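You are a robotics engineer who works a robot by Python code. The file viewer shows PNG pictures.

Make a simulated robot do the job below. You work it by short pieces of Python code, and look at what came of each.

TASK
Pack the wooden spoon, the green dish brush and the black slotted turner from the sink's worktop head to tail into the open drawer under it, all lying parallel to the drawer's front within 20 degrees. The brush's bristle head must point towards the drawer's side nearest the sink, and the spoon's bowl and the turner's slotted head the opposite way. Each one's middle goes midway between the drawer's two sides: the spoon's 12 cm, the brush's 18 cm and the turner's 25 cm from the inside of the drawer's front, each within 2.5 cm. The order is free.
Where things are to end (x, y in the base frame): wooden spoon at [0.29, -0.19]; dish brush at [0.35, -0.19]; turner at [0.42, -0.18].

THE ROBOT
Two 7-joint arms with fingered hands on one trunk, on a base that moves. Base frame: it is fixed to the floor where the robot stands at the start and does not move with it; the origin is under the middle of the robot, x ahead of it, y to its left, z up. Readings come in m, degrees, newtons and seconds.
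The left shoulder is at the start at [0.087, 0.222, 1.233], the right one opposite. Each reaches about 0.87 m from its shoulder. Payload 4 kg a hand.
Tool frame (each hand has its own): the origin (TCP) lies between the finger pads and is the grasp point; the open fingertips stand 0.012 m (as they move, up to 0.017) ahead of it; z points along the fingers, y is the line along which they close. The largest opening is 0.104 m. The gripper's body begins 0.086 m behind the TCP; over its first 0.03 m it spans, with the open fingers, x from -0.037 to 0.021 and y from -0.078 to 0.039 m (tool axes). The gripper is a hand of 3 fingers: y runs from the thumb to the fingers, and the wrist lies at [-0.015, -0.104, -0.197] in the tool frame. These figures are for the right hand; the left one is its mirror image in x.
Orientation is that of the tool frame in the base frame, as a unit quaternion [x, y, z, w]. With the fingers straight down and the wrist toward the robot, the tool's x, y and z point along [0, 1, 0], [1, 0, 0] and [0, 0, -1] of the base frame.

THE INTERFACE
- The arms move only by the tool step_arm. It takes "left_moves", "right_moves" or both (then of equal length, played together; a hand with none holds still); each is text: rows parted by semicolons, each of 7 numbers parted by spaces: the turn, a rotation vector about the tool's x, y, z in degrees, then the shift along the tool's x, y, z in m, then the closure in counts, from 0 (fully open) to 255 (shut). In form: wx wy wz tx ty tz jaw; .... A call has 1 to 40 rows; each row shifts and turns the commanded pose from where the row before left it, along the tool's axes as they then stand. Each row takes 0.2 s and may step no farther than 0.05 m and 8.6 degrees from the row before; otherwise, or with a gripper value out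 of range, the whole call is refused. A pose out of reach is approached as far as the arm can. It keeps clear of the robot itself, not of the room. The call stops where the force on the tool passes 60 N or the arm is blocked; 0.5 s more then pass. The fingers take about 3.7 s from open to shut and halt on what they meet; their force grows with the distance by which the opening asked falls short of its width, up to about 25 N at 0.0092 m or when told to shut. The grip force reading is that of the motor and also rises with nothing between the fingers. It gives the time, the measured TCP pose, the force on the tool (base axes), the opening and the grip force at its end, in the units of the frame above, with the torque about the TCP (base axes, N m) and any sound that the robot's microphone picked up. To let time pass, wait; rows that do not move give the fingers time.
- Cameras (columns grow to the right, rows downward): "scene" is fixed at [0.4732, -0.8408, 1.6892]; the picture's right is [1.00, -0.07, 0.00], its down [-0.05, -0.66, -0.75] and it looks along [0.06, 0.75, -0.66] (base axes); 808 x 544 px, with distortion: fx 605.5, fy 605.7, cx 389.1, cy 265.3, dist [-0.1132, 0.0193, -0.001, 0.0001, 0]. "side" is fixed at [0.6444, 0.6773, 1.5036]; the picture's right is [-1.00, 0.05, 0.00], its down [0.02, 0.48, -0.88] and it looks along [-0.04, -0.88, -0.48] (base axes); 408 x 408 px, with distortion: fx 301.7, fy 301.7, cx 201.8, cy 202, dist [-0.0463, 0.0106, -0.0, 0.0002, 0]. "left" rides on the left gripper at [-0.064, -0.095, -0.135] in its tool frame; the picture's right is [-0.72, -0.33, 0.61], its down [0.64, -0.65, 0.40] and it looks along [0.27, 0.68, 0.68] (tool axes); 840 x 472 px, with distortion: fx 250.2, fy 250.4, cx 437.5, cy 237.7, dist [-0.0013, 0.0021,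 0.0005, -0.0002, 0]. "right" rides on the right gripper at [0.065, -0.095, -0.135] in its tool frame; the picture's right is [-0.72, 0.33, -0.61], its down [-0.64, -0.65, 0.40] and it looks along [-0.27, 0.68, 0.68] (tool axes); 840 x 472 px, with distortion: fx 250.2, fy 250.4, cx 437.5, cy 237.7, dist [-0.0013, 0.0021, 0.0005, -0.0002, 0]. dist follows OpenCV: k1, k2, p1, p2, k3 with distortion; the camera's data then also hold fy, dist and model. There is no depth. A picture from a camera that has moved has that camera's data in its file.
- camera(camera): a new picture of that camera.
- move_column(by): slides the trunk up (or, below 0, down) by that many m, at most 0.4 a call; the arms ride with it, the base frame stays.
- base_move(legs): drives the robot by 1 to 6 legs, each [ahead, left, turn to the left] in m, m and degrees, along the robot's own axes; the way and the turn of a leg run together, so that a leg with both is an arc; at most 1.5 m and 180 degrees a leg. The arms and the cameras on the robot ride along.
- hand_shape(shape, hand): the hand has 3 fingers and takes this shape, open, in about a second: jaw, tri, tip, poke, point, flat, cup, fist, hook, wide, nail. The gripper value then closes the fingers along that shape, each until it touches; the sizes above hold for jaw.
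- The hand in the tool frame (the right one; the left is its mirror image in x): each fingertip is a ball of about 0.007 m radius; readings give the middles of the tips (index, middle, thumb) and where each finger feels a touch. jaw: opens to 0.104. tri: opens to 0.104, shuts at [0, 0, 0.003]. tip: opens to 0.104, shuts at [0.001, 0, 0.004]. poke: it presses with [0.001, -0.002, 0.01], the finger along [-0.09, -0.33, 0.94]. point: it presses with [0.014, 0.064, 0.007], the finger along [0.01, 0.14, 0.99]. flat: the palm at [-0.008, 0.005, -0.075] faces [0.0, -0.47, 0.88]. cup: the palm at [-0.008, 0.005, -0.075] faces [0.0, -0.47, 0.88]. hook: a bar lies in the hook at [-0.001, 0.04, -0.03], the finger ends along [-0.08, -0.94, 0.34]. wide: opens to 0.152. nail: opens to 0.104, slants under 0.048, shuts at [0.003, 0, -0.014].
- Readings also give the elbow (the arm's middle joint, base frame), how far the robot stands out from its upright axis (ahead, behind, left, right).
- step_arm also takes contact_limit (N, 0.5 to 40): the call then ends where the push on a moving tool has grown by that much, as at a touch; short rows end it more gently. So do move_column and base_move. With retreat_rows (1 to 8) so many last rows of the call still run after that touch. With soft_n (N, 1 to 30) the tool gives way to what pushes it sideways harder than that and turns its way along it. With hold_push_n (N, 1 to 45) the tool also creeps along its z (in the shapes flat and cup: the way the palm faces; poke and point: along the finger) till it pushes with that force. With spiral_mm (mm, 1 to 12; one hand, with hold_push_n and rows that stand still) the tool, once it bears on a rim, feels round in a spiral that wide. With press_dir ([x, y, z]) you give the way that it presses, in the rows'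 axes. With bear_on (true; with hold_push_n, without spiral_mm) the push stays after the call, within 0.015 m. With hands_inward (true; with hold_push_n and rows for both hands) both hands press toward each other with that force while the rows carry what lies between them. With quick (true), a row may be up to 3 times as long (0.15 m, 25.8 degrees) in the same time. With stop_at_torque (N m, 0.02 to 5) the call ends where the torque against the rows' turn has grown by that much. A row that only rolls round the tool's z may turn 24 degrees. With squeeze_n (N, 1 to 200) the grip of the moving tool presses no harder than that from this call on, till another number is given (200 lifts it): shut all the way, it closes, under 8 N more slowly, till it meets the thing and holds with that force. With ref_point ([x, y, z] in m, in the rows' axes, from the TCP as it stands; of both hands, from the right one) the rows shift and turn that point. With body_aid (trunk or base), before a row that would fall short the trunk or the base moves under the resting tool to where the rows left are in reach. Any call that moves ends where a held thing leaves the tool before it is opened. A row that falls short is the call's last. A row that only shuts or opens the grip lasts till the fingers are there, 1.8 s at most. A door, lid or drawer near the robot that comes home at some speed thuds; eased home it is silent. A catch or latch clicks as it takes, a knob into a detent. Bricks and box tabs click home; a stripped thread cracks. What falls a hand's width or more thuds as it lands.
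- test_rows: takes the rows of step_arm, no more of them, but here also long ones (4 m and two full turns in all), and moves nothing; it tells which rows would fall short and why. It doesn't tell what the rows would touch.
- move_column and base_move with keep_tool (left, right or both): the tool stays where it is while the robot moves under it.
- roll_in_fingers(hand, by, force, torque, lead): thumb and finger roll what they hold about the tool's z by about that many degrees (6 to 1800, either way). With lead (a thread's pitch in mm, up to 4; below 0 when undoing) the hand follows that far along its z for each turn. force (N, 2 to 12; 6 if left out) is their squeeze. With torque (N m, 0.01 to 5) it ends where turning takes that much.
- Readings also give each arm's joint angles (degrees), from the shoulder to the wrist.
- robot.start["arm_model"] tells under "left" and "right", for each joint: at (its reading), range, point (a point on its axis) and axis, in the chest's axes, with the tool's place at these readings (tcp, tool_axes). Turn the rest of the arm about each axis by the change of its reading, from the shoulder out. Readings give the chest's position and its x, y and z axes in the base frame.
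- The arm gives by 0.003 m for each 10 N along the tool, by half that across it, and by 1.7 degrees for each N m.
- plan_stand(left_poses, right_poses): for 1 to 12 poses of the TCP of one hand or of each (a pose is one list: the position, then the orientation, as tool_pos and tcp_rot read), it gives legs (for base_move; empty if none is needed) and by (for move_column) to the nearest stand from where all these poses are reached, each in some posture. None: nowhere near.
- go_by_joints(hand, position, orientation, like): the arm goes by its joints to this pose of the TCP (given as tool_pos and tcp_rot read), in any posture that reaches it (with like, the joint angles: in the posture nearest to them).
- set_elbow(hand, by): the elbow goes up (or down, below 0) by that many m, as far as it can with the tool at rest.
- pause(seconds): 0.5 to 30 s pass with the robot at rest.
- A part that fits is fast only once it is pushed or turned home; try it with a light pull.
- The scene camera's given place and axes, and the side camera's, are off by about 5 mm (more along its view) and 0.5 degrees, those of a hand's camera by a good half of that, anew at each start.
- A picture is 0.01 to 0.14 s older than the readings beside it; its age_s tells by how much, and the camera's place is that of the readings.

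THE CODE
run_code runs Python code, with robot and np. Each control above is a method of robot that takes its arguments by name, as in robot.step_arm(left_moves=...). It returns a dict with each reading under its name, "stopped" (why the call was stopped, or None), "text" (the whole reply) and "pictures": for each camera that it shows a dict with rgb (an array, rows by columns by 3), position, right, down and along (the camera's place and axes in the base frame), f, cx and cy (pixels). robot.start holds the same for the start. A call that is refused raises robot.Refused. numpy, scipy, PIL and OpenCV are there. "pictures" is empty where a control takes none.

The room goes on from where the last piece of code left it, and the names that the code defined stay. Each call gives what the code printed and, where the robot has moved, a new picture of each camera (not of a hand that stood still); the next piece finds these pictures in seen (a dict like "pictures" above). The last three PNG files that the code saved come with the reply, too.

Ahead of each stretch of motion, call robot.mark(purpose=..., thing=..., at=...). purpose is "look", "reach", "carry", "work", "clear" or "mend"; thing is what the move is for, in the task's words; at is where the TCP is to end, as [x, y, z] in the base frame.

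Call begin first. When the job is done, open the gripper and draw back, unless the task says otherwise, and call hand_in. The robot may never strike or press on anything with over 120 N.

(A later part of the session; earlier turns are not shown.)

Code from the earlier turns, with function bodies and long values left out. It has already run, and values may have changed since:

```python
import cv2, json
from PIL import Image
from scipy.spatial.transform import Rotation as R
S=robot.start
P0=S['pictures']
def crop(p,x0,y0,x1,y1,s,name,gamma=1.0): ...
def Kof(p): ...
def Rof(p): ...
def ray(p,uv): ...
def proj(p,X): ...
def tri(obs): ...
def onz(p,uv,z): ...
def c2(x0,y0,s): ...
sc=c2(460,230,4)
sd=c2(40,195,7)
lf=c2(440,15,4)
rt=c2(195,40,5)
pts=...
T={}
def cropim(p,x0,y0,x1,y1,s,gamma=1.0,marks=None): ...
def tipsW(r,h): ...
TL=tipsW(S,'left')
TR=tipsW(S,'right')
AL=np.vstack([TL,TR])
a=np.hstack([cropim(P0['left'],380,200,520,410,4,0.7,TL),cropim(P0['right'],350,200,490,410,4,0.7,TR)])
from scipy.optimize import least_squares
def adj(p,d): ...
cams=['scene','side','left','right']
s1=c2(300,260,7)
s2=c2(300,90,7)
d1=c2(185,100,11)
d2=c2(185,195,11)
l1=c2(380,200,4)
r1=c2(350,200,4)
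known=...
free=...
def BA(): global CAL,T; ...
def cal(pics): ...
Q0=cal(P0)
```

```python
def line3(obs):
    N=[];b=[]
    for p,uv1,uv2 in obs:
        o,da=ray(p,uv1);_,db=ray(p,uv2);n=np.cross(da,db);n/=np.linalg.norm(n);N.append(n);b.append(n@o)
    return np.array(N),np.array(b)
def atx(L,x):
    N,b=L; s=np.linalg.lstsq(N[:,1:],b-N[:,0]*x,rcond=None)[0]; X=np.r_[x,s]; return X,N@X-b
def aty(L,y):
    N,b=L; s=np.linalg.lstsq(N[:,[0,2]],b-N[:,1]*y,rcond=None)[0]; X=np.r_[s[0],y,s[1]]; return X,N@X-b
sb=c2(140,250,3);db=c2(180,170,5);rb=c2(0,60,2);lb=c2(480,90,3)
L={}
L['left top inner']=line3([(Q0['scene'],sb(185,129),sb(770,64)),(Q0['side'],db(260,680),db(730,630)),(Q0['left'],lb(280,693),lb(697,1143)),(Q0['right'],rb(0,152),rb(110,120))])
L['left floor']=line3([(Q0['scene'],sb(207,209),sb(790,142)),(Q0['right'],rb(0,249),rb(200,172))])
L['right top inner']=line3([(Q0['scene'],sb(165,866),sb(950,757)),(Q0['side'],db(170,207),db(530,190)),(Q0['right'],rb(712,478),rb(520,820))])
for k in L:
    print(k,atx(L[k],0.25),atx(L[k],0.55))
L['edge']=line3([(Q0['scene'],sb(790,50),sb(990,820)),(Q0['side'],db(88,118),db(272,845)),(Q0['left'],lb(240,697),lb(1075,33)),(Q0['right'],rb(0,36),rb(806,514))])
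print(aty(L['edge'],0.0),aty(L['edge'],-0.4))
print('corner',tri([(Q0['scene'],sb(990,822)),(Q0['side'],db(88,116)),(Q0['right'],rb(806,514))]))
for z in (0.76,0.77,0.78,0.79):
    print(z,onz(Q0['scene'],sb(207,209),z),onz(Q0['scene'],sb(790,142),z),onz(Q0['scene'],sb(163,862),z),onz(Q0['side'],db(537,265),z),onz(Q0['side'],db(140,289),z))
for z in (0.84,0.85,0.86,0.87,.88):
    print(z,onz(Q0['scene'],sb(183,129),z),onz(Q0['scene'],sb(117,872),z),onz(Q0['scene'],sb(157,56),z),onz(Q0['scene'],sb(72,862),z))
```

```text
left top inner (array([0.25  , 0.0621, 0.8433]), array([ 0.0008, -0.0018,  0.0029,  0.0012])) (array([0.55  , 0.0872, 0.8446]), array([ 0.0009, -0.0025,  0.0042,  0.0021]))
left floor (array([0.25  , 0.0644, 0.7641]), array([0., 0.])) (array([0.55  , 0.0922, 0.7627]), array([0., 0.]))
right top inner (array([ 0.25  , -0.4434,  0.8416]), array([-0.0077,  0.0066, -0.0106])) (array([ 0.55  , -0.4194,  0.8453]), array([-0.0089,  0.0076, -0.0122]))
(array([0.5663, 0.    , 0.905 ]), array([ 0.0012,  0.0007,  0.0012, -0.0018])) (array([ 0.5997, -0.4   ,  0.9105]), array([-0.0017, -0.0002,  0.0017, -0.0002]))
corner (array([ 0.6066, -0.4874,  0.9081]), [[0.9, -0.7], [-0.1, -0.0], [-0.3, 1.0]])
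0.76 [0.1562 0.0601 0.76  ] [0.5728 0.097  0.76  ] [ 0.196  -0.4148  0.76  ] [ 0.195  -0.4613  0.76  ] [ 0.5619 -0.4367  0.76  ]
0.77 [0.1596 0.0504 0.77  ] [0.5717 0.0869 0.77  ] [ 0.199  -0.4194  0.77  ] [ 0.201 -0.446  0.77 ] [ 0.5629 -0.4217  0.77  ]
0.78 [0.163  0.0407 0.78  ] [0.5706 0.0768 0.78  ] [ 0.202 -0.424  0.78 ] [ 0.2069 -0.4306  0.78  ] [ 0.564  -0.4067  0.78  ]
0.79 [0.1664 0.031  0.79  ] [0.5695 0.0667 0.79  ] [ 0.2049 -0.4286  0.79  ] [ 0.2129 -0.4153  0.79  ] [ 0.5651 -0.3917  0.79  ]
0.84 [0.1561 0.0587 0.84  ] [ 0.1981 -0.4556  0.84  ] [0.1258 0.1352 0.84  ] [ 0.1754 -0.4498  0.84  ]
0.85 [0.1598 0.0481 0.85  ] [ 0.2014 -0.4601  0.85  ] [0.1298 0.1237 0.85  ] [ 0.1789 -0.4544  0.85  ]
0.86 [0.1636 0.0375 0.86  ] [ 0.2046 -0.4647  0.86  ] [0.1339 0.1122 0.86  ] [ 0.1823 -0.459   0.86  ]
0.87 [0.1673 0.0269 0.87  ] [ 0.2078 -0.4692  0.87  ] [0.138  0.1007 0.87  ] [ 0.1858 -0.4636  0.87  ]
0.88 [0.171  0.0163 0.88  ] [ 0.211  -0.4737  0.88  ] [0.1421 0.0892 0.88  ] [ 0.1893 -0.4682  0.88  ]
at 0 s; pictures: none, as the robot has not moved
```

```python
crop(P0['scene'],0,200,220,544,3,'a.png',0.8)
crop(P0['side'],230,290,408,408,6,'b.png',0.8)
def ori(yaw=0,tilt=0,roll=0):
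    # fingers down; yaw about base z; tilt>0 leans fingertips forward (wrist back and lower)
    B=R.from_matrix(np.array([[0,1,0],[1,0,0],[0,0,-1.]]).T)
    return R.from_euler('z',yaw,degrees=True)*R.from_euler('y',-tilt,degrees=True)*R.from_euler('x',roll,degrees=True)*B
def pose(p,o): return [float(x) for x in p]+[float(x) for x in o.as_quat()]
G=dict(spoon=[0.734,-0.155,0.92],brush=[0.85,-0.155,0.93],turner=[1.006,-0.07,0.92])
D=dict(spoon=[0.295,-0.21,0.775],brush=[0.353,-0.19,0.785],turner=[0.418,-0.125,0.775])
for k in G:
    print(k,'R',robot.plan_stand(right_poses=[pose(G[k],ori(5))]))
    print(k,'R both',robot.plan_stand(right_poses=[pose(G[k],ori(5)),pose(D[k],ori(5))]))
    print(k,'L both',robot.plan_stand(left_poses=[pose(G[k],ori(5)),pose(D[k],ori(5))]))
allp=[pose(G[k],ori(5)) for k in G]+[pose(D[k],ori(5)) for k in G]
print(robot.plan_stand(right_poses=allp)); print(robot.plan_stand(left_poses=allp))
```

```text
spoon R {'stopped': None, 'text': 'legs: [[0.0, -0.075, 0.0], [0.0, 0.0, 15.0]]\nby: -0.1', 'legs': [[0.0, -0.075, 0.0], [0.0, 0.0, 15.0]], 'by': -0.1, 'pictures': {}}
spoon R both {'stopped': None, 'text': 'legs: [[0.0, -0.075, 0.0], [0.0, 0.0, 15.0]]\nby: 0.0', 'legs': [[0.0, -0.075, 0.0], [0.0, 0.0, 15.0]], 'by': 0.0, 'pictures': {}}
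spoon L both {'stopped': None, 'text': 'legs: [[-0.075, 0.0, 0.0], [0.0, 0.0, -60.0]]\nby: 0.0', 'legs': [[-0.075, 0.0, 0.0], [0.0, 0.0, -60.0]], 'by': 0.0, 'pictures': {}}
brush R {'stopped': None, 'text': 'legs: [[0.225, 0.225, 0.0]]\nby: 0.0', 'legs': [[0.225, 0.225, 0.0]], 'by': 0.0, 'pictures': {}}
brush R both {'stopped': None, 'text': 'legs: [[0.225, 0.225, 0.0]]\nby: 0.0', 'legs': [[0.225, 0.225, 0.0]], 'by': 0.0, 'pictures': {}}
brush L both {'stopped': None, 'text': 'legs: [[0.0, 0.0, -90.0]]\nby: 0.0', 'legs': [[0.0, 0.0, -90.0]], 'by': 0.0, 'pictures': {}}
turner R {'stopped': None, 'text': 'legs: [[0.225, 0.3, 0.0], [0.0, 0.0, 30.0]]\nby: -0.1', 'legs': [[0.225, 0.3, 0.0], [0.0, 0.0, 30.0]], 'by': -0.1, 'pictures': {}}
turner R both {'stopped': None, 'text': 'legs: [[0.225, 0.3, 0.0], [0.0, 0.0, 30.0]]\nby: -0.1', 'legs': [[0.225, 0.3, 0.0], [0.0, 0.0, 30.0]], 'by': -0.1, 'pictures': {}}
turner L both {'stopped': None, 'text': 'legs: [[0.3, 0.225, 0.0], [0.0, 0.0, -90.0]]\nby: 0.1', 'legs': [[0.3, 0.225, 0.0], [0.0, 0.0, -90.0]], 'by': 0.1, 'pictures': {}}
{'stopped': None, 'text': 'legs: [[0.225, 0.3, 0.0], [0.0, 0.0, 15.0]]\nby: 0.0', 'legs': [[0.225, 0.3, 0.0], [0.0, 0.0, 15.0]], 'by': 0.0, 'pictures': {}}
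{'stopped': None, 'text': 'legs: [[0.3, 0.225, 0.0], [0.0, 0.0, -90.0]]\nby: -0.1', 'legs': [[0.3, 0.225, 0.0], [0.0, 0.0, -90.0]], 'by': -0.1, 'pictures': {}}
at 0 s; pictures: scene, side, a.png, b.png
```

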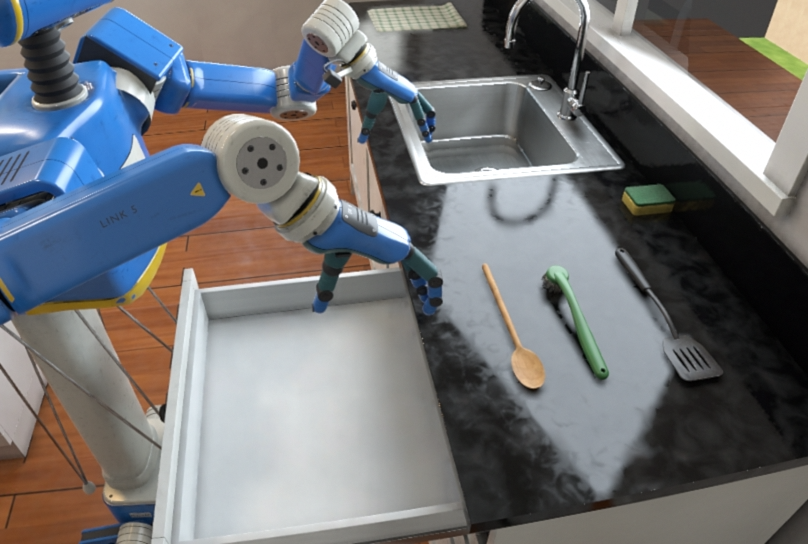

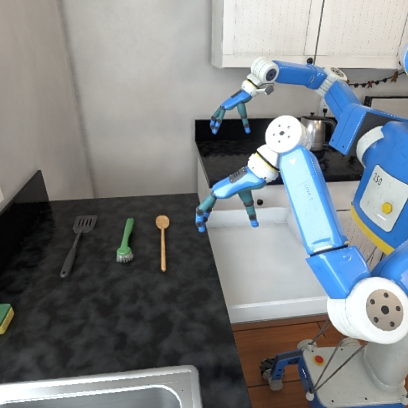

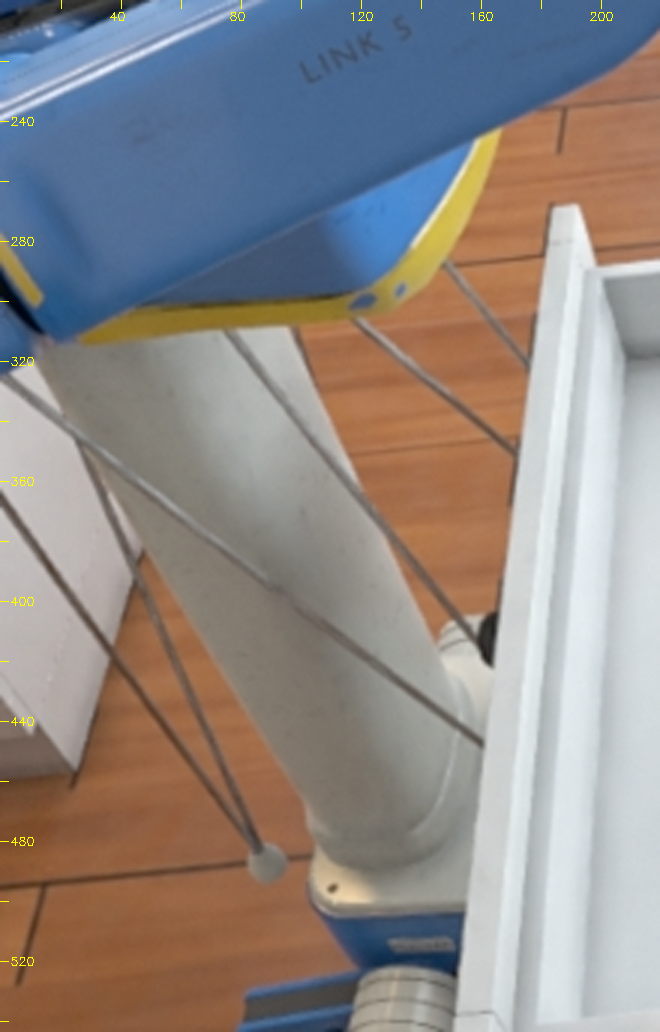

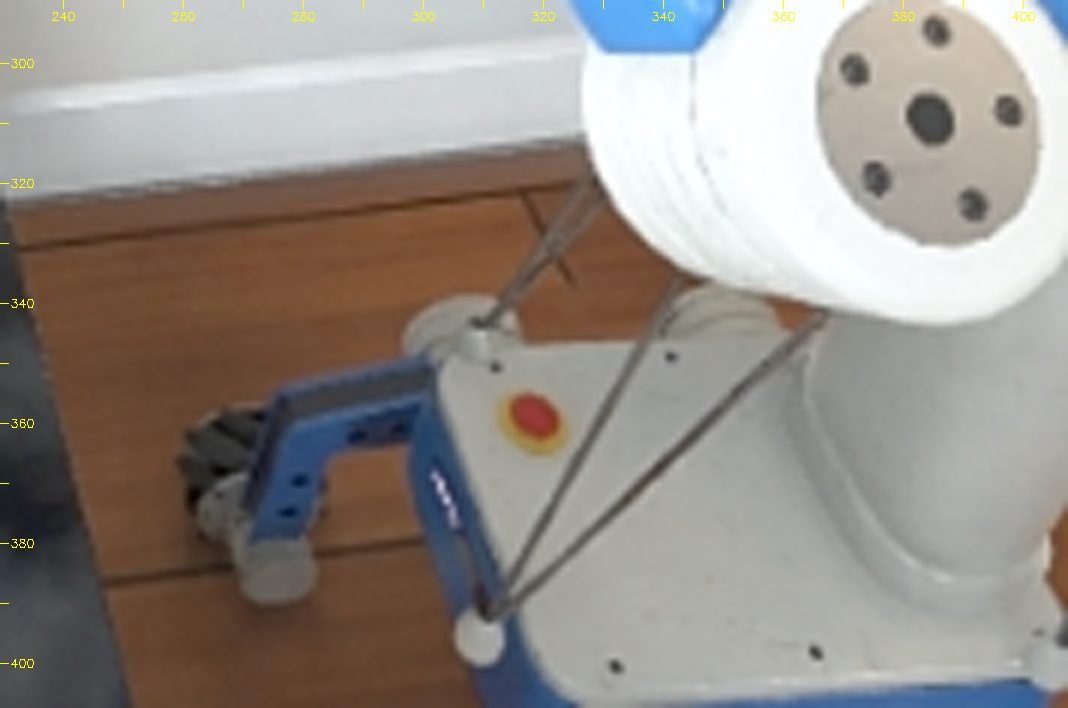

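```python
e=c2(230,290,6); f=c2(0,200,3)
for z in (0.05,0.08): print('wheel front',z,onz(Q0['side'],e(178,465),z),onz(Q0['side'],e(250,470),z))
for z in (0.25,0.3,0.35,0.4):
    print(z,'rod FR',onz(Q0['side'],e(480,340),z),'rod FL',onz(Q0['side'],e(480,635),z),'rod RL',onz(Q0['side'],e(1055,660),z),'rod RR',onz(Q0['scene'],f(266,862),z),'deck RR',onz(Q0['scene'],f(312,905),z))
for z in (0.78,0.8,0.82): print('knob',onz(Q0['scene'],f(478,638),z))
for z in (0.9,0.95,1.0,1.05): print('skirt',z,onz(Q0['scene'],f(390,315),z),onz(Q0['scene'],f(500,135),z),onz(Q0['side'],(351,212),z),onz(Q0['side'],(388,254),z))
for uv in [(422,184),(623,166),(540,76)]: print('sink',onz(Q0['scene'],uv,0.91))
print('tap base',onz(Q0['scene'],(568,115),0.915))
print('splash',onz(Q0['side'],(50,201),0.909),onz(Q0['side'],(0,275),0.909))
print('other counter',onz(Q0['side'],(209,186),0.909),onz(Q0['side'],(360,181),0.909))
print('cab behind',onz(Q0['scene'],f(78,768),0.0),onz(Q0['scene'],f(145,550),0.0))
print('cab front left',[onz(Q0['left'],lb(0,1065),z) for z in (0,0.05,0.1)],[onz(Q0['left'],lb(340,820),z) for z in (0,0.05,0.1)])
AM=S['arm_model']
def fk(h,q,full=False):
    m=AM[h];Rm=np.eye(3);t=np.zeros(3);P=[];A=[]
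    for i in range(7):
        a=np.array(m['axis'][i]);a=a/np.linalg.norm(a);p=np.array(m['point'][i])
        P.append(Rm@p+t);A.append(Rm@a)
        Ri=R.from_rotvec(a*np.radians(q[i]-m['at'][i])).as_matrix()
        t=Rm@(p-Ri@p)+t;Rm=Rm@Ri
    X=Rm@np.array(m['tcp'])+t; O=Rm@np.array(m['tool_axes']).T
    return (X,O,np.array(P),np.array(A)) if full else (X,O)
print(fk('right',S['right_joint angles'],True))
```

```text
wheel front 0.05 [ 0.3036 -0.2179  0.05  ] [ 0.2438 -0.2103  0.05  ]
wheel front 0.08 [ 0.3105 -0.1994  0.08  ] [ 0.252  -0.1919  0.08  ]
0.25 rod FR [ 0.0934 -0.183   0.25  ] rod FL [0.1715 0.0373 0.25  ] rod RL [-0.2098  0.0784  0.25  ] rod RR [-0.2565 -0.0351  0.25  ] deck RR [-0.2048 -0.0774  0.25  ]
0.3 rod FR [ 0.1152 -0.1486  0.3   ] rod FL [0.1902 0.063  0.3   ] rod RL [-0.1759  0.1025  0.3   ] rod RR [-0.2312 -0.0631  0.3   ] deck RR [-0.1813 -0.1039  0.3   ]
0.35 rod FR [ 0.137  -0.1141  0.35  ] rod FL [0.2089 0.0887 0.35  ] rod RL [-0.142   0.1265  0.35  ] rod RR [-0.2059 -0.0911  0.35  ] deck RR [-0.1578 -0.1304  0.35  ]
0.4 rod FR [ 0.1588 -0.0796  0.4   ] rod FL [0.2277 0.1144 0.4   ] rod RL [-0.1081  0.1506  0.4   ] rod RR [-0.1806 -0.1191  0.4   ] deck RR [-0.1343 -0.1569  0.4   ]
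knob [ 0.1038 -0.187   0.78  ]
knob [ 0.1119 -0.2014  0.8   ]
knob [ 0.12   -0.2158  0.82  ]
skirt 0.9 [ 0.0481 -0.0279  0.9   ] [0.0834 0.1448 0.9   ] [-0.002  -0.3119  0.9   ] [ 0.0036 -0.0463  0.9   ]
skirt 0.95 [ 0.075  -0.0795  0.95  ] [0.108  0.0823 0.95  ] [ 0.0511 -0.2299  0.95  ] [0.0563 0.0139 0.95  ]
skirt 1.0 [ 0.1018 -0.131   1.    ] [0.1326 0.0198 1.    ] [ 0.1042 -0.1478  1.    ] [0.1089 0.074  1.    ]
skirt 1.05 [ 0.1287 -0.1826  1.05  ] [ 0.1572 -0.0427  1.05  ] [ 0.1573 -0.0657  1.05  ] [0.1615 0.1342 1.05  ]
sink [0.6342 0.3071 0.91  ]
sink [1.1324 0.3526 0.91  ]
sink [1.0662 0.8704 0.91  ]
tap base [1.0714 0.6067 0.915 ]
splash [ 1.2203 -0.4333  0.909 ] [1.1912 0.0133 0.909 ]
other counter [ 0.55   -0.5502  0.909 ] [-0.1777 -0.5805  0.909 ]
cab behind [-0.6248  0.2226  0.    ] [-0.6451  0.519   0.    ]
cab front left [array([0.5599, 0.8198, 0.    ]), array([0.556 , 0.7897, 0.05  ]), array([0.552 , 0.7596, 0.1   ])] [array([0.6099, 0.1905, 0.    ]), array([0.604 , 0.1851, 0.05  ]), array([0.5981, 0.1797, 0.1   ])]
(array([ 0.484 , -0.3653, -0.0048]), array([[-0.001 ,  1.    ,  0.0024],
       [ 1.    ,  0.001 , -0.003 ],
       [-0.003 ,  0.0024, -1.    ]]), array([[ 0.0673, -0.1537,  0.0012],
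       [ 0.0722, -0.2235,  0.0018],
       [ 0.0695, -0.3114,  0.0404],
       [ 0.0914, -0.5132,  0.1398],
       [ 0.1911, -0.4864,  0.1667],
       [ 0.3791, -0.3799,  0.1923],
       [ 0.4123, -0.38  ,  0.1484]]), array([[-0.0007, -0.955 ,  0.2965],
       [-0.9707, -0.0707, -0.2298],
       [-0.0284, -0.9155,  0.4012],
       [-0.3358,  0.3869,  0.8588],
       [ 0.8639,  0.4898,  0.1172],
       [ 0.4316, -0.84  ,  0.3288],
       [ 0.6038, -0.0018, -0.7971]]))
at 0 s; pictures: none, as the robot has not moved
```

```python
ST=dict(S)
def cur(h='right'): return np.array(ST[h+'_tool_pos'],float),R.from_quat(ST[h+'_tcp_rot'])
def rows_from(seq,p=None,o=None):
    if p is None: p,o=cur()
    out=[]
    for pn,on,j in seq:
        w=(o.inv()*on).as_rotvec(degrees=True); t=o.inv().apply(np.array(pn)-p)
        out.append(' '.join('%.3f'%a for a in w)+' '+' '.join('%.5f'%a for a in t)+' %d'%int(round(j)))
        p,o=np.array(pn,float),on
    return '; '.join(out)
def virt(stand,p,o,dz=0):
    Rz=R.from_euler('z',-stand[2],degrees=True)
    return Rz.apply(np.array(p)-[stand[0],stand[1],dz]),Rz*o
def cyc(k,tilt=0):
    g=np.array(G[k]);d=np.array(D[k]);o=ori(5,tilt)
    return [(g+[0,0,.08],o),(g,o),(g+[0,0,.07],o),(np.r_[d[:2],0.99],o),(d,o),(np.r_[d[:2],0.99],o)]
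print('start spoon',robot.test_rows(right_moves=rows_from([(p,o,0) for p,o in cyc('spoon')]))['text'])
for stand in [(0.21,0.30,5),(0.21,0.30,12),(0.225,0.3,15)]:
  for dz in (0,-0.08):
    for k in G:
        seq=[virt(stand,p,o,dz)+(0,) for p,o in cyc(k)]
        print(stand,dz,k,robot.test_rows(right_moves=rows_from(seq))['text'])
o_,d_=ray(Q0['scene'],(509,47)); print('spout',o_+d_*(0.59-o_[1])/d_[1])
```

```text
start spoon right hand would fall short: row 1, 2, 3, 4, 5, 6 (row 1: joint 1, 2 at its end (1 is at the shoulder); short by 0.162 m and 2.0 degrees; the last pose is in reach with the trunk moved by 0.15 m; with body_aid the robot looks for a place from which the rows are in reach)
right fingertips at the last pose, as now bent (base frame): [[0.35, -0.198, 0.988], [0.353, -0.215, 0.987], [0.234, -0.214, 0.989]]
(0.21, 0.3, 5) 0 spoon every row is in reach
right fingertips at the last pose, as now bent (base frame): [[0.097, -0.508, 0.988], [0.098, -0.525, 0.987], [-0.02, -0.515, 0.989]]
(0.21, 0.3, 5) 0 brush right hand would fall short: row 2, 3, 4, 5, 6 (row 2: joint 1, 5 at its end (1 is at the shoulder); short by 0.051 m and 0.0 degrees; another posture of the arm reaches the last pose; with body_aid the robot looks for a place from which the rows are in reach)
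right fingertips at the last pose, as now bent (base frame): [[0.156, -0.494, 0.988], [0.157, -0.511, 0.987], [0.039, -0.5, 0.989]]
(0.21, 0.3, 5) 0 turner right hand would fall short: row 1, 2, 3, 4, 5, 6 (row 1: joint 1, 2 at its end (1 is at the shoulder); short by 0.117 m and 0.0 degrees; another posture of the arm reaches the last pose; with body_aid the robot looks for a place from which the rows are in reach)
right fingertips at the last pose, as now bent (base frame): [[0.226, -0.434, 0.988], [0.227, -0.451, 0.987], [0.109, -0.441, 0.989]]
(0.21, 0.3, 5) -0.08 spoon every row is in reach
right fingertips at the last pose, as now bent (base frame): [[0.096, -0.508, 1.068], [0.097, -0.525, 1.067], [-0.021, -0.514, 1.069]]
(0.21, 0.3, 5) -0.08 brush every row is in reach
right fingertips at the last pose, as now bent (base frame): [[0.156, -0.494, 1.068], [0.157, -0.511, 1.067], [0.039, -0.5, 1.069]]
(0.21, 0.3, 5) -0.08 turner right hand would fall short: row 1, 2, 3, 4, 5, 6 (row 1: joint 1, 2 at its end (1 is at the shoulder); short by 0.089 m and 0.0 degrees; the last pose is in reach with the trunk moved by -0.1 m; with body_aid the robot looks for a place from which the rows are in reach)
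right fingertips at the last pose, as now bent (base frame): [[0.226, -0.434, 1.068], [0.227, -0.451, 1.067], [0.109, -0.44, 1.069]]
(0.21, 0.3, 12) 0 spoon every row is in reach
right fingertips at the last pose, as now bent (base frame): [[0.034, -0.517, 0.988], [0.033, -0.534, 0.987], [-0.083, -0.508, 0.989]]
(0.21, 0.3, 12) 0 brush every row is in reach
right fingertips at the last pose, as now bent (base frame): [[0.095, -0.509, 0.988], [0.094, -0.526, 0.987], [-0.022, -0.501, 0.989]]
(0.21, 0.3, 12) 0 turner right hand would fall short: row 1, 2, 3, 4, 5, 6 (row 1: joint 1, 2 at its end (1 is at the shoulder); short by 0.075 m and 1.0 degrees; another posture of the arm reaches the last pose; with body_aid the robot looks for a place from which the rows are in reach)
right fingertips at the last pose, as now bent (base frame): [[0.172, -0.459, 0.988], [0.171, -0.476, 0.987], [0.055, -0.451, 0.989]]
(0.21, 0.3, 12) -0.08 spoon every row is in reach
right fingertips at the last pose, as now bent (base frame): [[0.034, -0.517, 1.068], [0.033, -0.534, 1.067], [-0.083, -0.508, 1.069]]
(0.21, 0.3, 12) -0.08 brush every row is in reach
right fingertips at the last pose, as now bent (base frame): [[0.094, -0.509, 1.068], [0.093, -0.526, 1.067], [-0.022, -0.501, 1.069]]
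(0.21, 0.3, 12) -0.08 turner right hand would fall short: row 1, 2, 3, 4, 5, 6 (row 1: joint 1, 2 at its end (1 is at the shoulder); short by 0.044 m and 1.0 degrees; another posture of the arm reaches the last pose; with body_aid the robot looks for a place from which the rows are in reach)
right fingertips at the last pose, as now bent (base frame): [[0.172, -0.459, 1.068], [0.171, -0.476, 1.067], [0.055, -0.451, 1.069]]
(0.225, 0.3, 15) 0 spoon every row is in reach
right fingertips at the last pose, as now bent (base frame): [[-0.008, -0.514, 0.988], [-0.01, -0.531, 0.987], [-0.124, -0.5, 0.989]]
(0.225, 0.3, 15) 0 brush every row is in reach
right fingertips at the last pose, as now bent (base frame): [[0.053, -0.51, 0.988], [0.051, -0.527, 0.987], [-0.063, -0.495, 0.989]]
(0.225, 0.3, 15) 0 turner right hand would fall short: row 1, 2, 3, 4, 5 (row 1: joint 1, 2 at its end (1 is at the shoulder); short by 0.044 m and 1.0 degrees; another posture of the arm reaches the last pose; with body_aid the robot looks for a place from which the rows are in reach)
right fingertips at the last pose, as now bent (base frame): [[0.133, -0.464, 0.988], [0.131, -0.481, 0.987], [0.017, -0.449, 0.989]]
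(0.225, 0.3, 15) -0.08 spoon every row is in reach
right fingertips at the last pose, as now bent (base frame): [[-0.008, -0.514, 1.068], [-0.01, -0.531, 1.067], [-0.124, -0.5, 1.069]]
(0.225, 0.3, 15) -0.08 brush every row is in reach
right fingertips at the last pose, as now bent (base frame): [[0.053, -0.51, 1.068], [0.051, -0.526, 1.067], [-0.063, -0.495, 1.069]]
(0.225, 0.3, 15) -0.08 turner right hand would fall short: row 1, 2, 3, 4, 5, 6 (row 1: joint 1, 2 at its end (1 is at the shoulder); short by 0.011 m and 0.0 degrees; another posture of the arm reaches the last pose; with body_aid the robot looks for a place from which the rows are in reach)
right fingertips at the last pose, as now bent (base frame): [[0.133, -0.463, 1.068], [0.131, -0.48, 1.067], [0.016, -0.449, 1.069]]
spout [0.8776 0.59   1.1157]
at 0 s; pictures: scene, side
```

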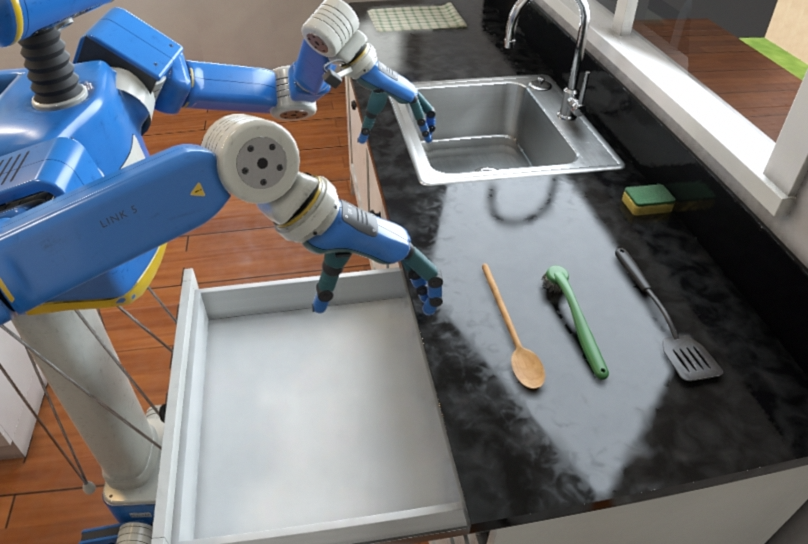

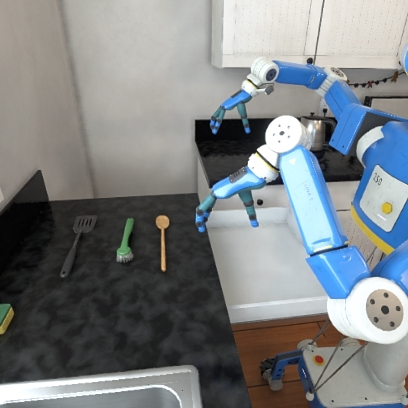

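```python
RG=np.array(AM['right']['range'])
def ik(h,p,o,q0,w=0.002,qref=None):
    qref=np.array(q0 if qref is None else qref,float)
    def res(q):
        X,O=fk(h,q)
        return np.r_[(X-p)*10,(R.from_matrix(O)*o.inv()).as_rotvec()*2,w*np.radians(q-qref)]
    s=least_squares(res,np.clip(q0,RG[:,0]+1.1,RG[:,1]-1.1),bounds=(RG[:,0]+1,RG[:,1]-1))
    return s.x,np.linalg.norm(s.fun[:3])/10,np.degrees(np.linalg.norm(s.fun[3:6])/2)
for q4 in (2,10,20,30,40,50):
    q=np.array(AM['right']['at']);q[3]=q4;X,O,P,A=fk('right',q,True);print(q4,np.linalg.norm(P[5]-P[1]))
X,O,P,A=fk('right',AM['right']['at'],True);print('wrist in tool',O.T@(P[5]-X))
CH=np.array([0.0011,-0.0039,1.2235])
for stand in [(0.22,0.29,5),(0.22,0.29,12),(0.225,0.3,15)]:
  for dz in (-0.08,):
    print(stand,dz)
    for k in G:
        q=np.array([60,50,0,60,60,-70,0.])
        for nm,(p,o) in zip(['pre','grasp','lift','over','drop'],cyc(k)):
            if nm=='lift': continue
            pv,ov=virt(stand,p,o,dz)
            q,ep,er=ik('right',pv-CH,ov,q)
            el=fk('right',q,True)[2][3]+CH
            el=R.from_euler('z',stand[2],degrees=True).apply(el)+[stand[0],stand[1],dz]
            print('  ',k,nm,np.round(q),round(ep,4),round(er,1),'elbow',np.round(el,2))
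```

```text
2 0.6410653582387437
10 0.6429088610495537
20 0.6408090016908128
30 0.6338321989082024
40 0.6220315503839444
50 0.6054968661793404
wrist in tool [-0.0151 -0.1044 -0.1972]
(0.22, 0.29, 5) -0.08
   spoon pre [  8.  55.  31. 112.  59. -99.   3.] 0.0 0.0 elbow [ 0.4  -0.19  0.98]
   spoon grasp [  1.  48.  28. 112.  54. -90.  -1.] 0.0 0.0 elbow [ 0.36 -0.17  0.94]
   spoon over [ -44.   19.  101.  131.  101. -114.  -34.] 0.0 0.0 elbow [ 0.08 -0.06  0.94]
   spoon drop [-37.  -4.  81. 121.  74. -98. -67.] 0.0 0.0 elbow [0.11 0.06 0.88]
   brush pre [ 28.  63.   8.  88.  61. -86.   3.] 0.0 0.0 elbow [ 0.47 -0.19  1.05]
   brush grasp [ 20.  59.   7.  89.  57. -78.   1.] 0.0 0.0 elbow [ 0.45 -0.19  1.01]
   brush over [ -37.   23.   96.  137.   97. -114.  -24.] 0.0 0.0 elbow [ 0.12 -0.08  0.93]
   brush drop [-35.  -4.  75. 129.  69. -97. -58.] 0.0 0.0 elbow [0.13 0.06 0.87]
   turner pre [ 61.  47. -14.  51.  49. -75.  -3.] 0.0 0.0 elbow [ 0.6  -0.08  1.09]
   turner grasp [ 54.  45. -14.  51.  48. -68.  -3.] 0.0 0.0 elbow [ 0.59 -0.08  1.06]
   turner over [ 75. 146. -90. 143. 102. -60.   9.] 0.0802 24.2 elbow [ 0.18 -0.18  1.28]
   turner drop [  60.  131. -146.  137.  107.   25.  -37.] 0.0 0.0 elbow [ 0.24 -0.21  1.28]
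(0.22, 0.29, 12) -0.08
   spoon pre [   2.   50.   46.  114.   57. -105.   -2.] 0.0 0.0 elbow [ 0.42 -0.16  0.96]
   spoon grasp [ -4.  41.  43. 114.  51. -96.  -7.] 0.0 0.0 elbow [ 0.38 -0.14  0.92]
   spoon over [ -48.   13.  107.  127.  102. -114.  -39.] 0.0 0.0 elbow [ 0.09 -0.04  0.95]
   spoon drop [-39.  -7.  89. 118.  76. -99. -71.] 0.0 0.0 elbow [0.13 0.07 0.89]
   brush pre [ 16.  62.  25.  92.  58. -91.   0.] 0.0 0.0 elbow [ 0.48 -0.18  1.02]
   brush grasp [  9.  56.  23.  92.  54. -83.  -2.] 0.0 0.0 elbow [ 0.46 -0.17  0.98]
   brush over [ -42.   17.  104.  134.   99. -114.  -29.] 0.0 0.0 elbow [ 0.13 -0.06  0.94]
   brush drop [-35.  -8.  84. 126.  71. -98. -62.] 0.0 0.0 elbow [0.15 0.07 0.88]
   turner pre [ 50.  57.  -8.  60.  52. -78.  -0.] 0.0 0.0 elbow [ 0.6  -0.1   1.08]
   turner grasp [ 43.  54.  -8.  60.  50. -70.  -0.] 0.0 0.0 elbow [ 0.59 -0.1   1.04]
   turner over [ 37. 146. -98. 125. 163. -38. -63.] 0.1076 27.7 elbow [ 0.28 -0.15  1.36]
   turner drop [  32.  124. -134.  136.  100.   44.  -23.] 0.0 0.0 elbow [ 0.35 -0.2   1.29]
(0.225, 0.3, 15) -0.08
   spoon pre [  -0.   48.   53.  114.   56. -108.   -5.] 0.0 0.0 elbow [ 0.43 -0.14  0.95]
   spoon grasp [ -6.  39.  50. 114.  51. -98. -11.] 0.0 0.0 elbow [ 0.39 -0.12  0.91]
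   spoon over [ -51.   11.  109.  122.  102. -114.  -43.] 0.0 0.0 elbow [ 0.1  -0.02  0.96]
   spoon drop [-40.  -7.  92. 113.  77. -99. -73.] 0.0 0.0 elbow [0.14 0.07 0.9 ]
   brush pre [ 11.  60.  34.  93.  56. -94.  -3.] 0.0 0.0 elbow [ 0.49 -0.16  1.01]
   brush grasp [  5.  54.  32.  93.  53. -86.  -6.] 0.0 0.0 elbow [ 0.47 -0.15  0.97]
   brush over [ -45.   15.  106.  130.   99. -114.  -33.] 0.0 0.0 elbow [ 0.13 -0.04  0.94]
   brush drop [-36.  -7.  89. 122.  73. -99. -64.] 0.0 0.0 elbow [0.16 0.08 0.88]
   turner pre [ 44.  61.  -3.  63.  54. -78.  -0.] 0.0 0.0 elbow [ 0.61 -0.1   1.08]
   turner grasp [ 37.  58.  -3.  63.  52. -70.  -1.] 0.0 0.0 elbow [ 0.59 -0.09  1.04]
   turner over [  37.  146. -103.  120.  163.  -42.  -65.] 0.1099 31.0 elbow [ 0.31 -0.13  1.36]
   turner drop [  32.  123. -140.  133.   95.   49.  -18.] 0.0 0.0 elbow [ 0.38 -0.19  1.28]
at 0 s; pictures: none, as the robot has not moved
```

```python
RGn=RG.copy(); RGn[1,1]=104
mid=RGn.mean(1);half=(RGn[:,1]-RGn[:,0])/2
def ikm(p,o,q0):
    def res(q):
        X,O=fk('right',q)
        return np.r_[(X-p)*100,(R.from_matrix(O)*o.inv()).as_rotvec()*20,0.1*((q-mid)/half)**3]
    s=least_squares(res,np.clip(q0,RGn[:,0]+1.1,RGn[:,1]-1.1),bounds=(RGn[:,0]+1,RGn[:,1]-1),max_nfev=60)
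    return s.x,np.linalg.norm(s.fun[:3])/100,np.degrees(np.linalg.norm(s.fun[3:6])/20)
for stand,dz in [((0.21,0.30,8),0.0),((0.21,0.30,8),0.07)]:
    print(stand,dz)
    for k in G:
        q=np.array([60,60,0,60,60,-70,0.])
        for nm,(p,o) in zip(['pre','grasp','lift','over','drop'],cyc(k)):
            if nm=='lift': continue
            if nm=='over': p=np.array([0.47,p[1],0.95])
            pv,ov=virt(stand,p,o,dz)
            q,ep,er=ikm(pv-CH,ov,q)
            el=fk('right',q,True)[2][3]+CH
            el=R.from_euler('z',stand[2],degrees=True).apply(el)+[stand[0],stand[1],dz]
            print('  ',k,nm,np.round(q),round(ep,4),round(er,1),'elbow',np.round(el,2))
```

```text
(0.21, 0.3, 8) 0.0
   spoon pre [-16.  69.  26. 109.  69. -68.   8.] 0.0 0.0 elbow [ 0.32 -0.22  1.12]
   spoon grasp [-16.  63.  17. 106.  62. -60.   6.] 0.0 0.0 elbow [ 0.31 -0.21  1.09]
   spoon over [-40.  24.  64. 128.  74. -86. -29.] 0.0 0.0 elbow [ 0.12 -0.08  1.01]
   spoon drop [-43.  -4.  70. 109.  74. -83. -75.] 0.0 0.0 elbow [0.09 0.07 0.98]
   brush pre [ 15.  72.   0.  87.  69. -67.   4.] 0.0 0.0 elbow [ 0.43 -0.2   1.14]
   brush grasp [ 12.  67.  -5.  84.  66. -58.   3.] 0.0 0.0 elbow [ 0.43 -0.19  1.11]
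   brush over [-41.  22.  63. 132.  73. -86. -27.] 0.0 0.0 elbow [ 0.12 -0.07  1.01]
   brush drop [-42.  -3.  62. 116.  69. -79. -65.] 0.0 0.0 elbow [0.1  0.07 0.98]
   turner pre [ 54.  54. -26.  49.  60. -62.  -2.] 0.0 0.0 elbow [ 0.58 -0.09  1.16]
   turner grasp [ 52.  51. -33.  43.  65. -52.  -4.] 0.0 0.0 elbow [ 0.58 -0.08  1.14]
   turner over [-55.  25.  53. 143.  71. -71. -15.] 0.0001 0.0 elbow [ 0.07 -0.07  1.07]
   turner drop [-46.  -3.  44. 125.  59. -68. -52.] 0.0 0.0 elbow [0.09 0.08 0.99]
(0.21, 0.3, 8) 0.07
   spoon pre [-17.  65.  18. 106.  64. -60.   7.] 0.0 0.0 elbow [ 0.31 -0.21  1.17]
   spoon grasp [-15.  59.  10. 100.  58. -53.   3.] 0.0 0.0 elbow [ 0.31 -0.19  1.13]
   spoon over [-38.  17.  57. 123.  67. -81. -37.] 0.0 0.0 elbow [ 0.13 -0.04  1.06]
   spoon drop [-40.  -4.  66.  97.  72. -76. -84.] 0.0 0.0 elbow [0.11 0.07 1.04]
   brush pre [ 12.  68.  -4.  84.  66. -59.   3.] 0.0 0.0 elbow [ 0.43 -0.19  1.18]
   brush grasp [ 12.  63. -10.  78.  64. -50.   0.] 0.0 0.0 elbow [ 0.43 -0.18  1.16]
   brush over [-49.  22.  49. 126.  70. -69. -31.] 0.0 0.0 elbow [ 0.09 -0.06  1.1 ]
   brush drop [-40.  -3.  58. 105.  68. -71. -73.] 0.0 0.0 elbow [0.11 0.07 1.04]
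   turner pre [ 51.  50. -28.  44.  61. -55.  -4.] 0.0 0.0 elbow [ 0.58 -0.08  1.2 ]
   turner grasp [ 51.  42. -25.  30.  61. -46. -14.] 0.0 0.0 elbow [ 0.59 -0.04  1.18]
   turner over [-65. 103. -18. 137. 134.  55. -52.] 0.0596 12.9 elbow [ 0.32 -0.23  1.36]
   turner drop [-39.  88. -47. 113. 114.  34. -39.] 0.0 0.0 elbow [ 0.28 -0.24  1.28]
at 0 s; pictures: none, as the robot has not moved
```

```python
def mirror(p,z=0.909):
    q=dict(p);return q
o1,da=ray(Q0['scene'],(509,47));o2,db_=ray(Q0['scene'],(492,186))
o2=o2*[1,1,-1]+[0,0,2*0.909];db_=db_*[1,1,-1]
s=np.linalg.lstsq(np.c_[da,-db_],o2-o1,rcond=None)[0];print('spout',o1+s[0]*da,o2+s[1]*db_)
def ortho(p,z,x0,x1,y0,y1,s=2000,gamma=0.7,marks=()):
    # picture: right = +x, up = +y
    xs=np.arange(x0,x1,1/s);ys=np.arange(y1,y0,-1/s);XX,YY=np.meshgrid(xs,ys)
    Pw=np.c_[XX.ravel(),YY.ravel(),np.full(XX.size,z)]
    Xc=(Pw-p['position'])@Rof(p).T; a=Xc[:,0]/Xc[:,2];b=Xc[:,1]/Xc[:,2];r2=a*a+b*b;k1,k2,p1,p2,_=p['dist']
    f_=1+k1*r2+k2*r2*r2
    u=p['f']*(a*f_+2*p1*a*b+p2*(r2+2*a*a))+p['cx'];v=p['fy']*(b*f_+p1*(r2+2*b*b)+2*p2*a*b)+p['cy']
    u[Xc[:,2]<=0.01]=-9
    im=cv2.remap(p['rgb'],u.reshape(XX.shape).astype(np.float32),v.reshape(XX.shape).astype(np.float32),cv2.INTER_CUBIC)
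    im=np.ascontiguousarray((255*(im/255.)**gamma).astype(np.uint8))
    for x in np.arange(np.ceil(x0*20)/20,x1,0.05):
        cv2.putText(im,'%.2f'%x,(int((x-x0)*s)-14,12),0,0.4,(255,255,0),1)
        for y in np.arange(np.ceil(y0*20)/20,y1,0.05):
            cv2.drawMarker(im,(int(round((x-x0)*s)),int(round((y1-y)*s))),(255,255,0),cv2.MARKER_CROSS,7,1)
    for y in np.arange(np.ceil(y0*20)/20,y1,0.05): cv2.putText(im,'%.2f'%y,(2,int((y1-y)*s)+4),0,0.4,(255,255,0),1)
    for m in marks: cv2.drawMarker(im,(int(round((m[0]-x0)*s)),int(round((y1-m[1])*s))),(255,0,0),cv2.MARKER_TILTED_CROSS,9,1)
    return im
Image.fromarray(ortho(Q0['scene'],0.92,0.66,1.12,-0.33,0.07)).save('a.png')
Image.fromarray(ortho(Q0['side'],0.92,0.66,1.12,-0.33,0.07)).save('b.png')
Image.fromarray(ortho(Q0['left'],0.92,0.66,1.12,-0.33,0.07)).save('c.png')
```

```text
spout [0.8775 0.5896 1.1159] [0.8789 0.5892 1.1159]
at 0 s; pictures: a.png, b.png, c.png
```

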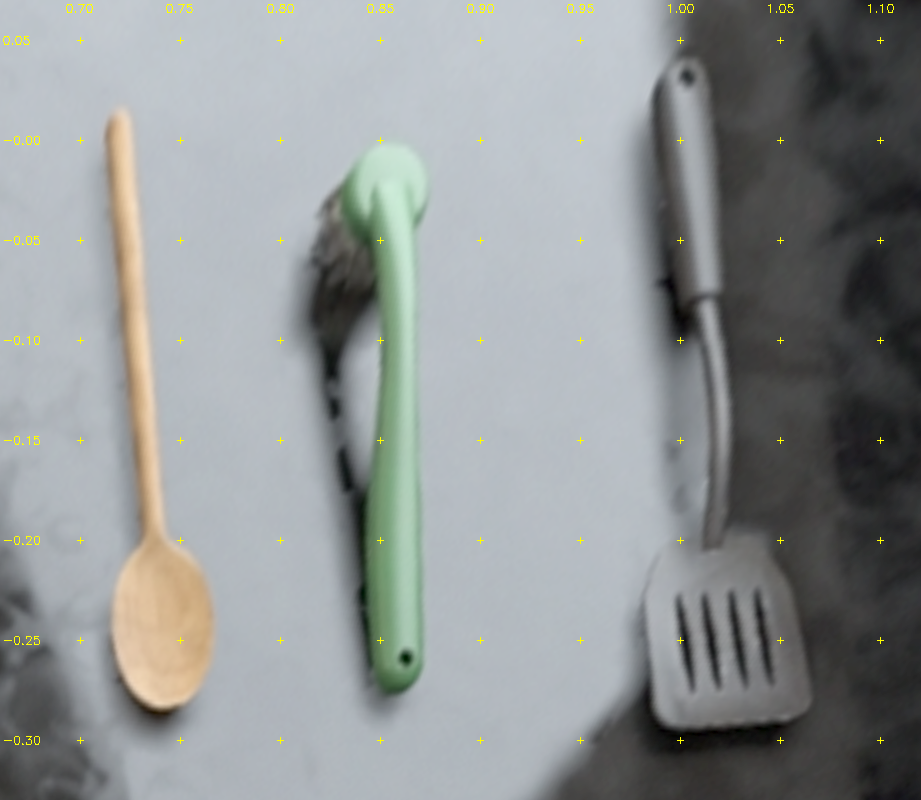

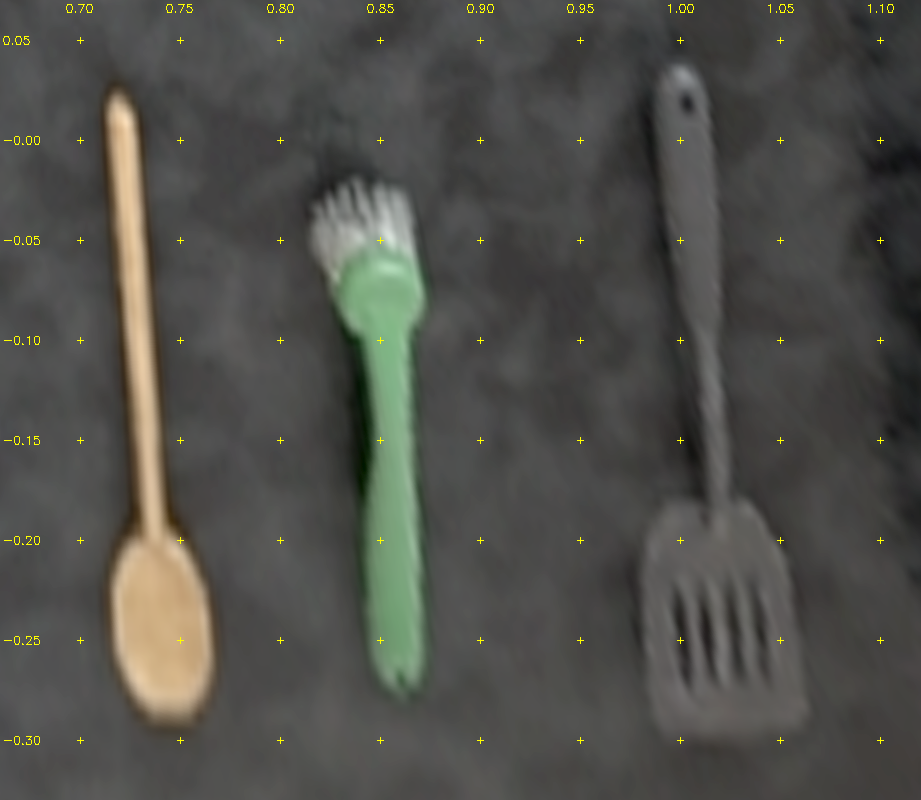

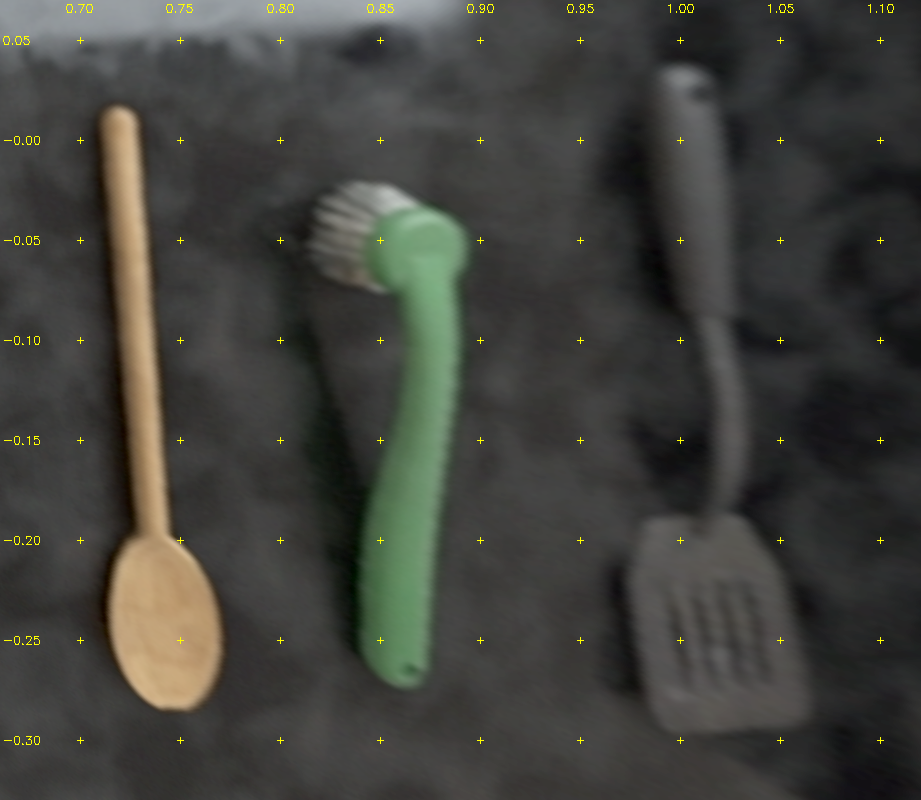

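```python
def upd(r,show=True):
    global ST
    ST.update({k:v for k,v in r.items() if k!='pictures'})
    if show: print('\n'.join(l for l in r['text'].split('\n') if not l.startswith('left_')))
    return r
robot.mark(purpose='reach',thing='black slotted turner',at=[0.75,0.0,1.215])
r=upd(robot.base_move(legs=[[-0.03,0.305,0],[0.25,-0.018,7]]))
print(r['left_tool_pos'])
```

```text
t: 4.2
right_tool_pos: [0.7458, -0.0002, 1.216]
right_tcp_rot: [0.661, 0.75, -0.001, -0.001]
right_ft_force: [-0.2, -0.5, -0.2]
right_ft_torque: [0.02, 0.03, 0.01]
right_opening: 0.1037
right_finger_force: 0.1
right_shape: jaw
right_fingertips: [[0.0055, 0.0587, 0.0035], [-0.0114, 0.0593, 0.0041], [0.0002, -0.0594, 0.0016]]
right_joint angles: [13.6, 114.0, 5.8, 115.0, 101.1, -64.4, 32.6]
right_elbow: [0.3749, -0.1942, 1.3636]
trunk travel left (down, up): [-0.639, 0.301]
robot x, y, heading: [0.2153, 0.2986, 7.2]
stands out: [0.632, 0.346, 0.432, 0.594]
chest position: [0.2167, 0.3015, 1.2228]
chest axes: [[0.9921, 0.1251, -0.0016], [-0.1251, 0.9921, 0.001], [0.0017, -0.0008, 1.0]]
[0.752, 0.4926, 1.14]
at 4 s; pictures: scene, right, left, side
```

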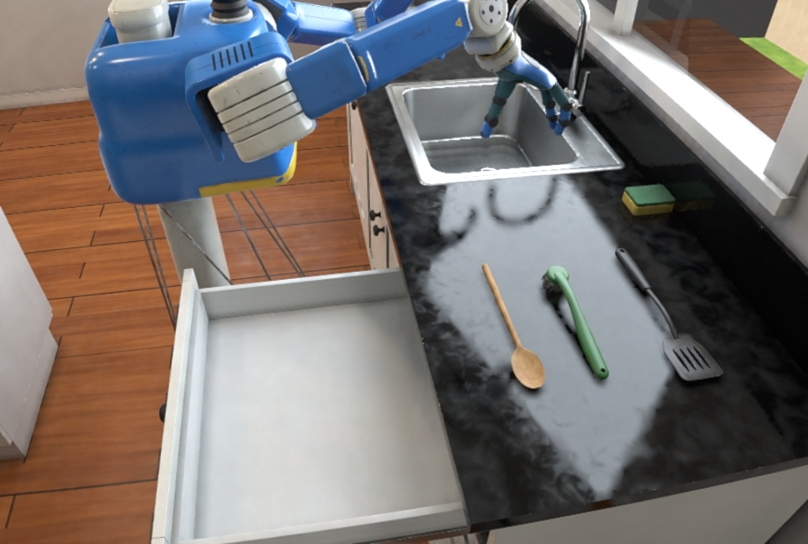

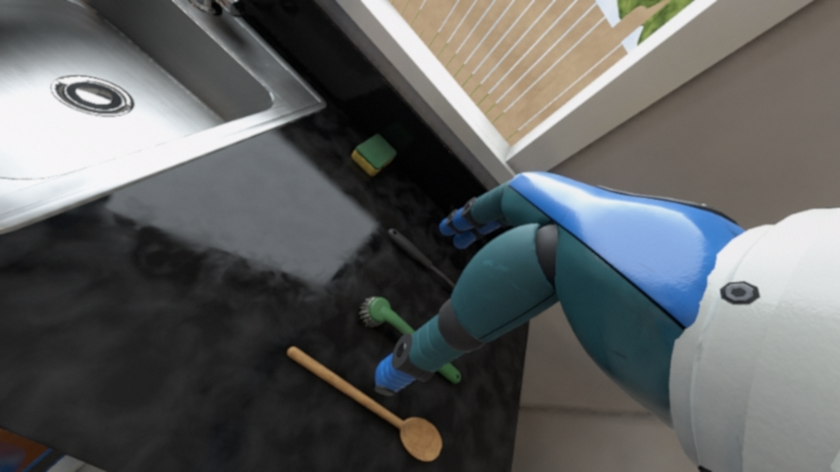

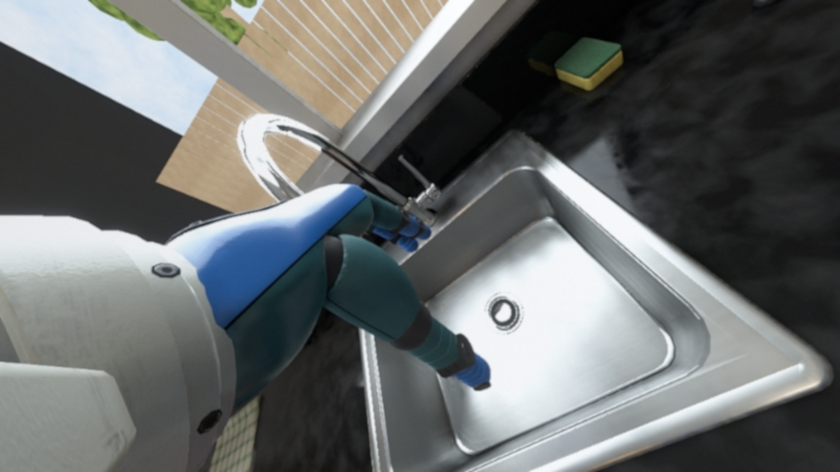

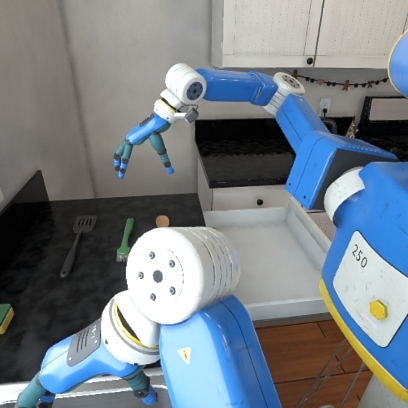

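```python
P1=dict(seen);Q1=cal(P1)
def chest(): return np.array(ST['chest position']),np.array(ST['chest axes']).T
def fkW(q):
    c,A=chest();X,O,P,_=fk('right',q,True);return c+A@X,A@O,c+A@P[3]
print(fkW(ST['right_joint angles']),ST['right_tool_pos'])
c,A=chest()
OR=ori(5)
pre=np.array([1.0,-0.062,1.0])
qT,ep,er=ikm(A.T@(pre-c),R.from_matrix(A).inv()*OR,np.array([54,54,-26,49,60,-62,-2.]));print(qT,ep,er)
q0=np.array(ST['right_joint angles'])
for s in np.linspace(0,1,9):
    X,O,E=fkW(q0+(qT-q0)*s);print(round(s,2),X,O[:,2],E)
print(robot.test_rows(right_moves=rows_from([(pre,OR,0)]))['text'])
Image.fromarray(cropim(Q1['right'],270,210,490,472,4,0.7,np.array(list(T.values())))).save('a.png')
```

```text
(array([ 0.7432, -0.0006,  1.2171]), array([[-0.125 ,  0.9921,  0.0008],
       [ 0.9921,  0.125 ,  0.0016],
       [ 0.0015,  0.001 , -1.    ]]), array([ 0.3716, -0.1959,  1.3628])) [0.7458, -0.0002, 1.216]
[ 56.295   58.8647 -38.8101  53.9982  69.4009 -58.4364   3.6316] 8.710781870214914e-07 0.00012466674594128381
0.0 [ 0.7432 -0.0006  1.2171] [ 0.0008  0.0016 -1.    ] [ 0.3716 -0.1959  1.3628]
0.12 [ 0.7831 -0.0401  1.2199] [ 0.0684  0.0729 -0.995 ] [ 0.3841 -0.2079  1.3284]
0.25 [ 0.82   -0.0756  1.2083] [ 0.1126  0.1241 -0.9859] [ 0.4026 -0.2132  1.2947]
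0.38 [ 0.8553 -0.1024  1.1837] [ 0.1329  0.1562 -0.9787] [ 0.4262 -0.2116  1.2634]
0.5 [ 0.8891 -0.1174  1.1495] [ 0.131   0.1695 -0.9768] [ 0.4539 -0.2029  1.2356]
0.62 [ 0.9211 -0.1195  1.1099] [ 0.1105  0.1629 -0.9804] [ 0.4843 -0.1874  1.2123]
0.75 [ 0.9507 -0.1092  1.0691] [ 0.0767  0.1342 -0.988 ] [ 0.516  -0.1652  1.1945]
0.88 [ 0.9771 -0.089   1.0313] [ 0.0369  0.0805 -0.9961] [ 0.5473 -0.1368  1.1826]
1.0 [ 0.9999 -0.062   1.    ] [ 0.  0. -1.] [ 0.5769 -0.103   1.1766]
right hand would fall short: row 1 (row 1: joint 1, 2 at its end (1 is at the shoulder); short by 0.095 m and 0.0 degrees; another posture of the arm reaches the last pose; with body_aid the robot looks for a place from which the rows are in reach)
right fingertips at the last pose, as now bent (base frame): [[1.056, -0.051, 0.998], [1.059, -0.068, 0.997], [0.94, -0.067, 0.998]]
at 4 s; pictures: scene, side, a.png
```

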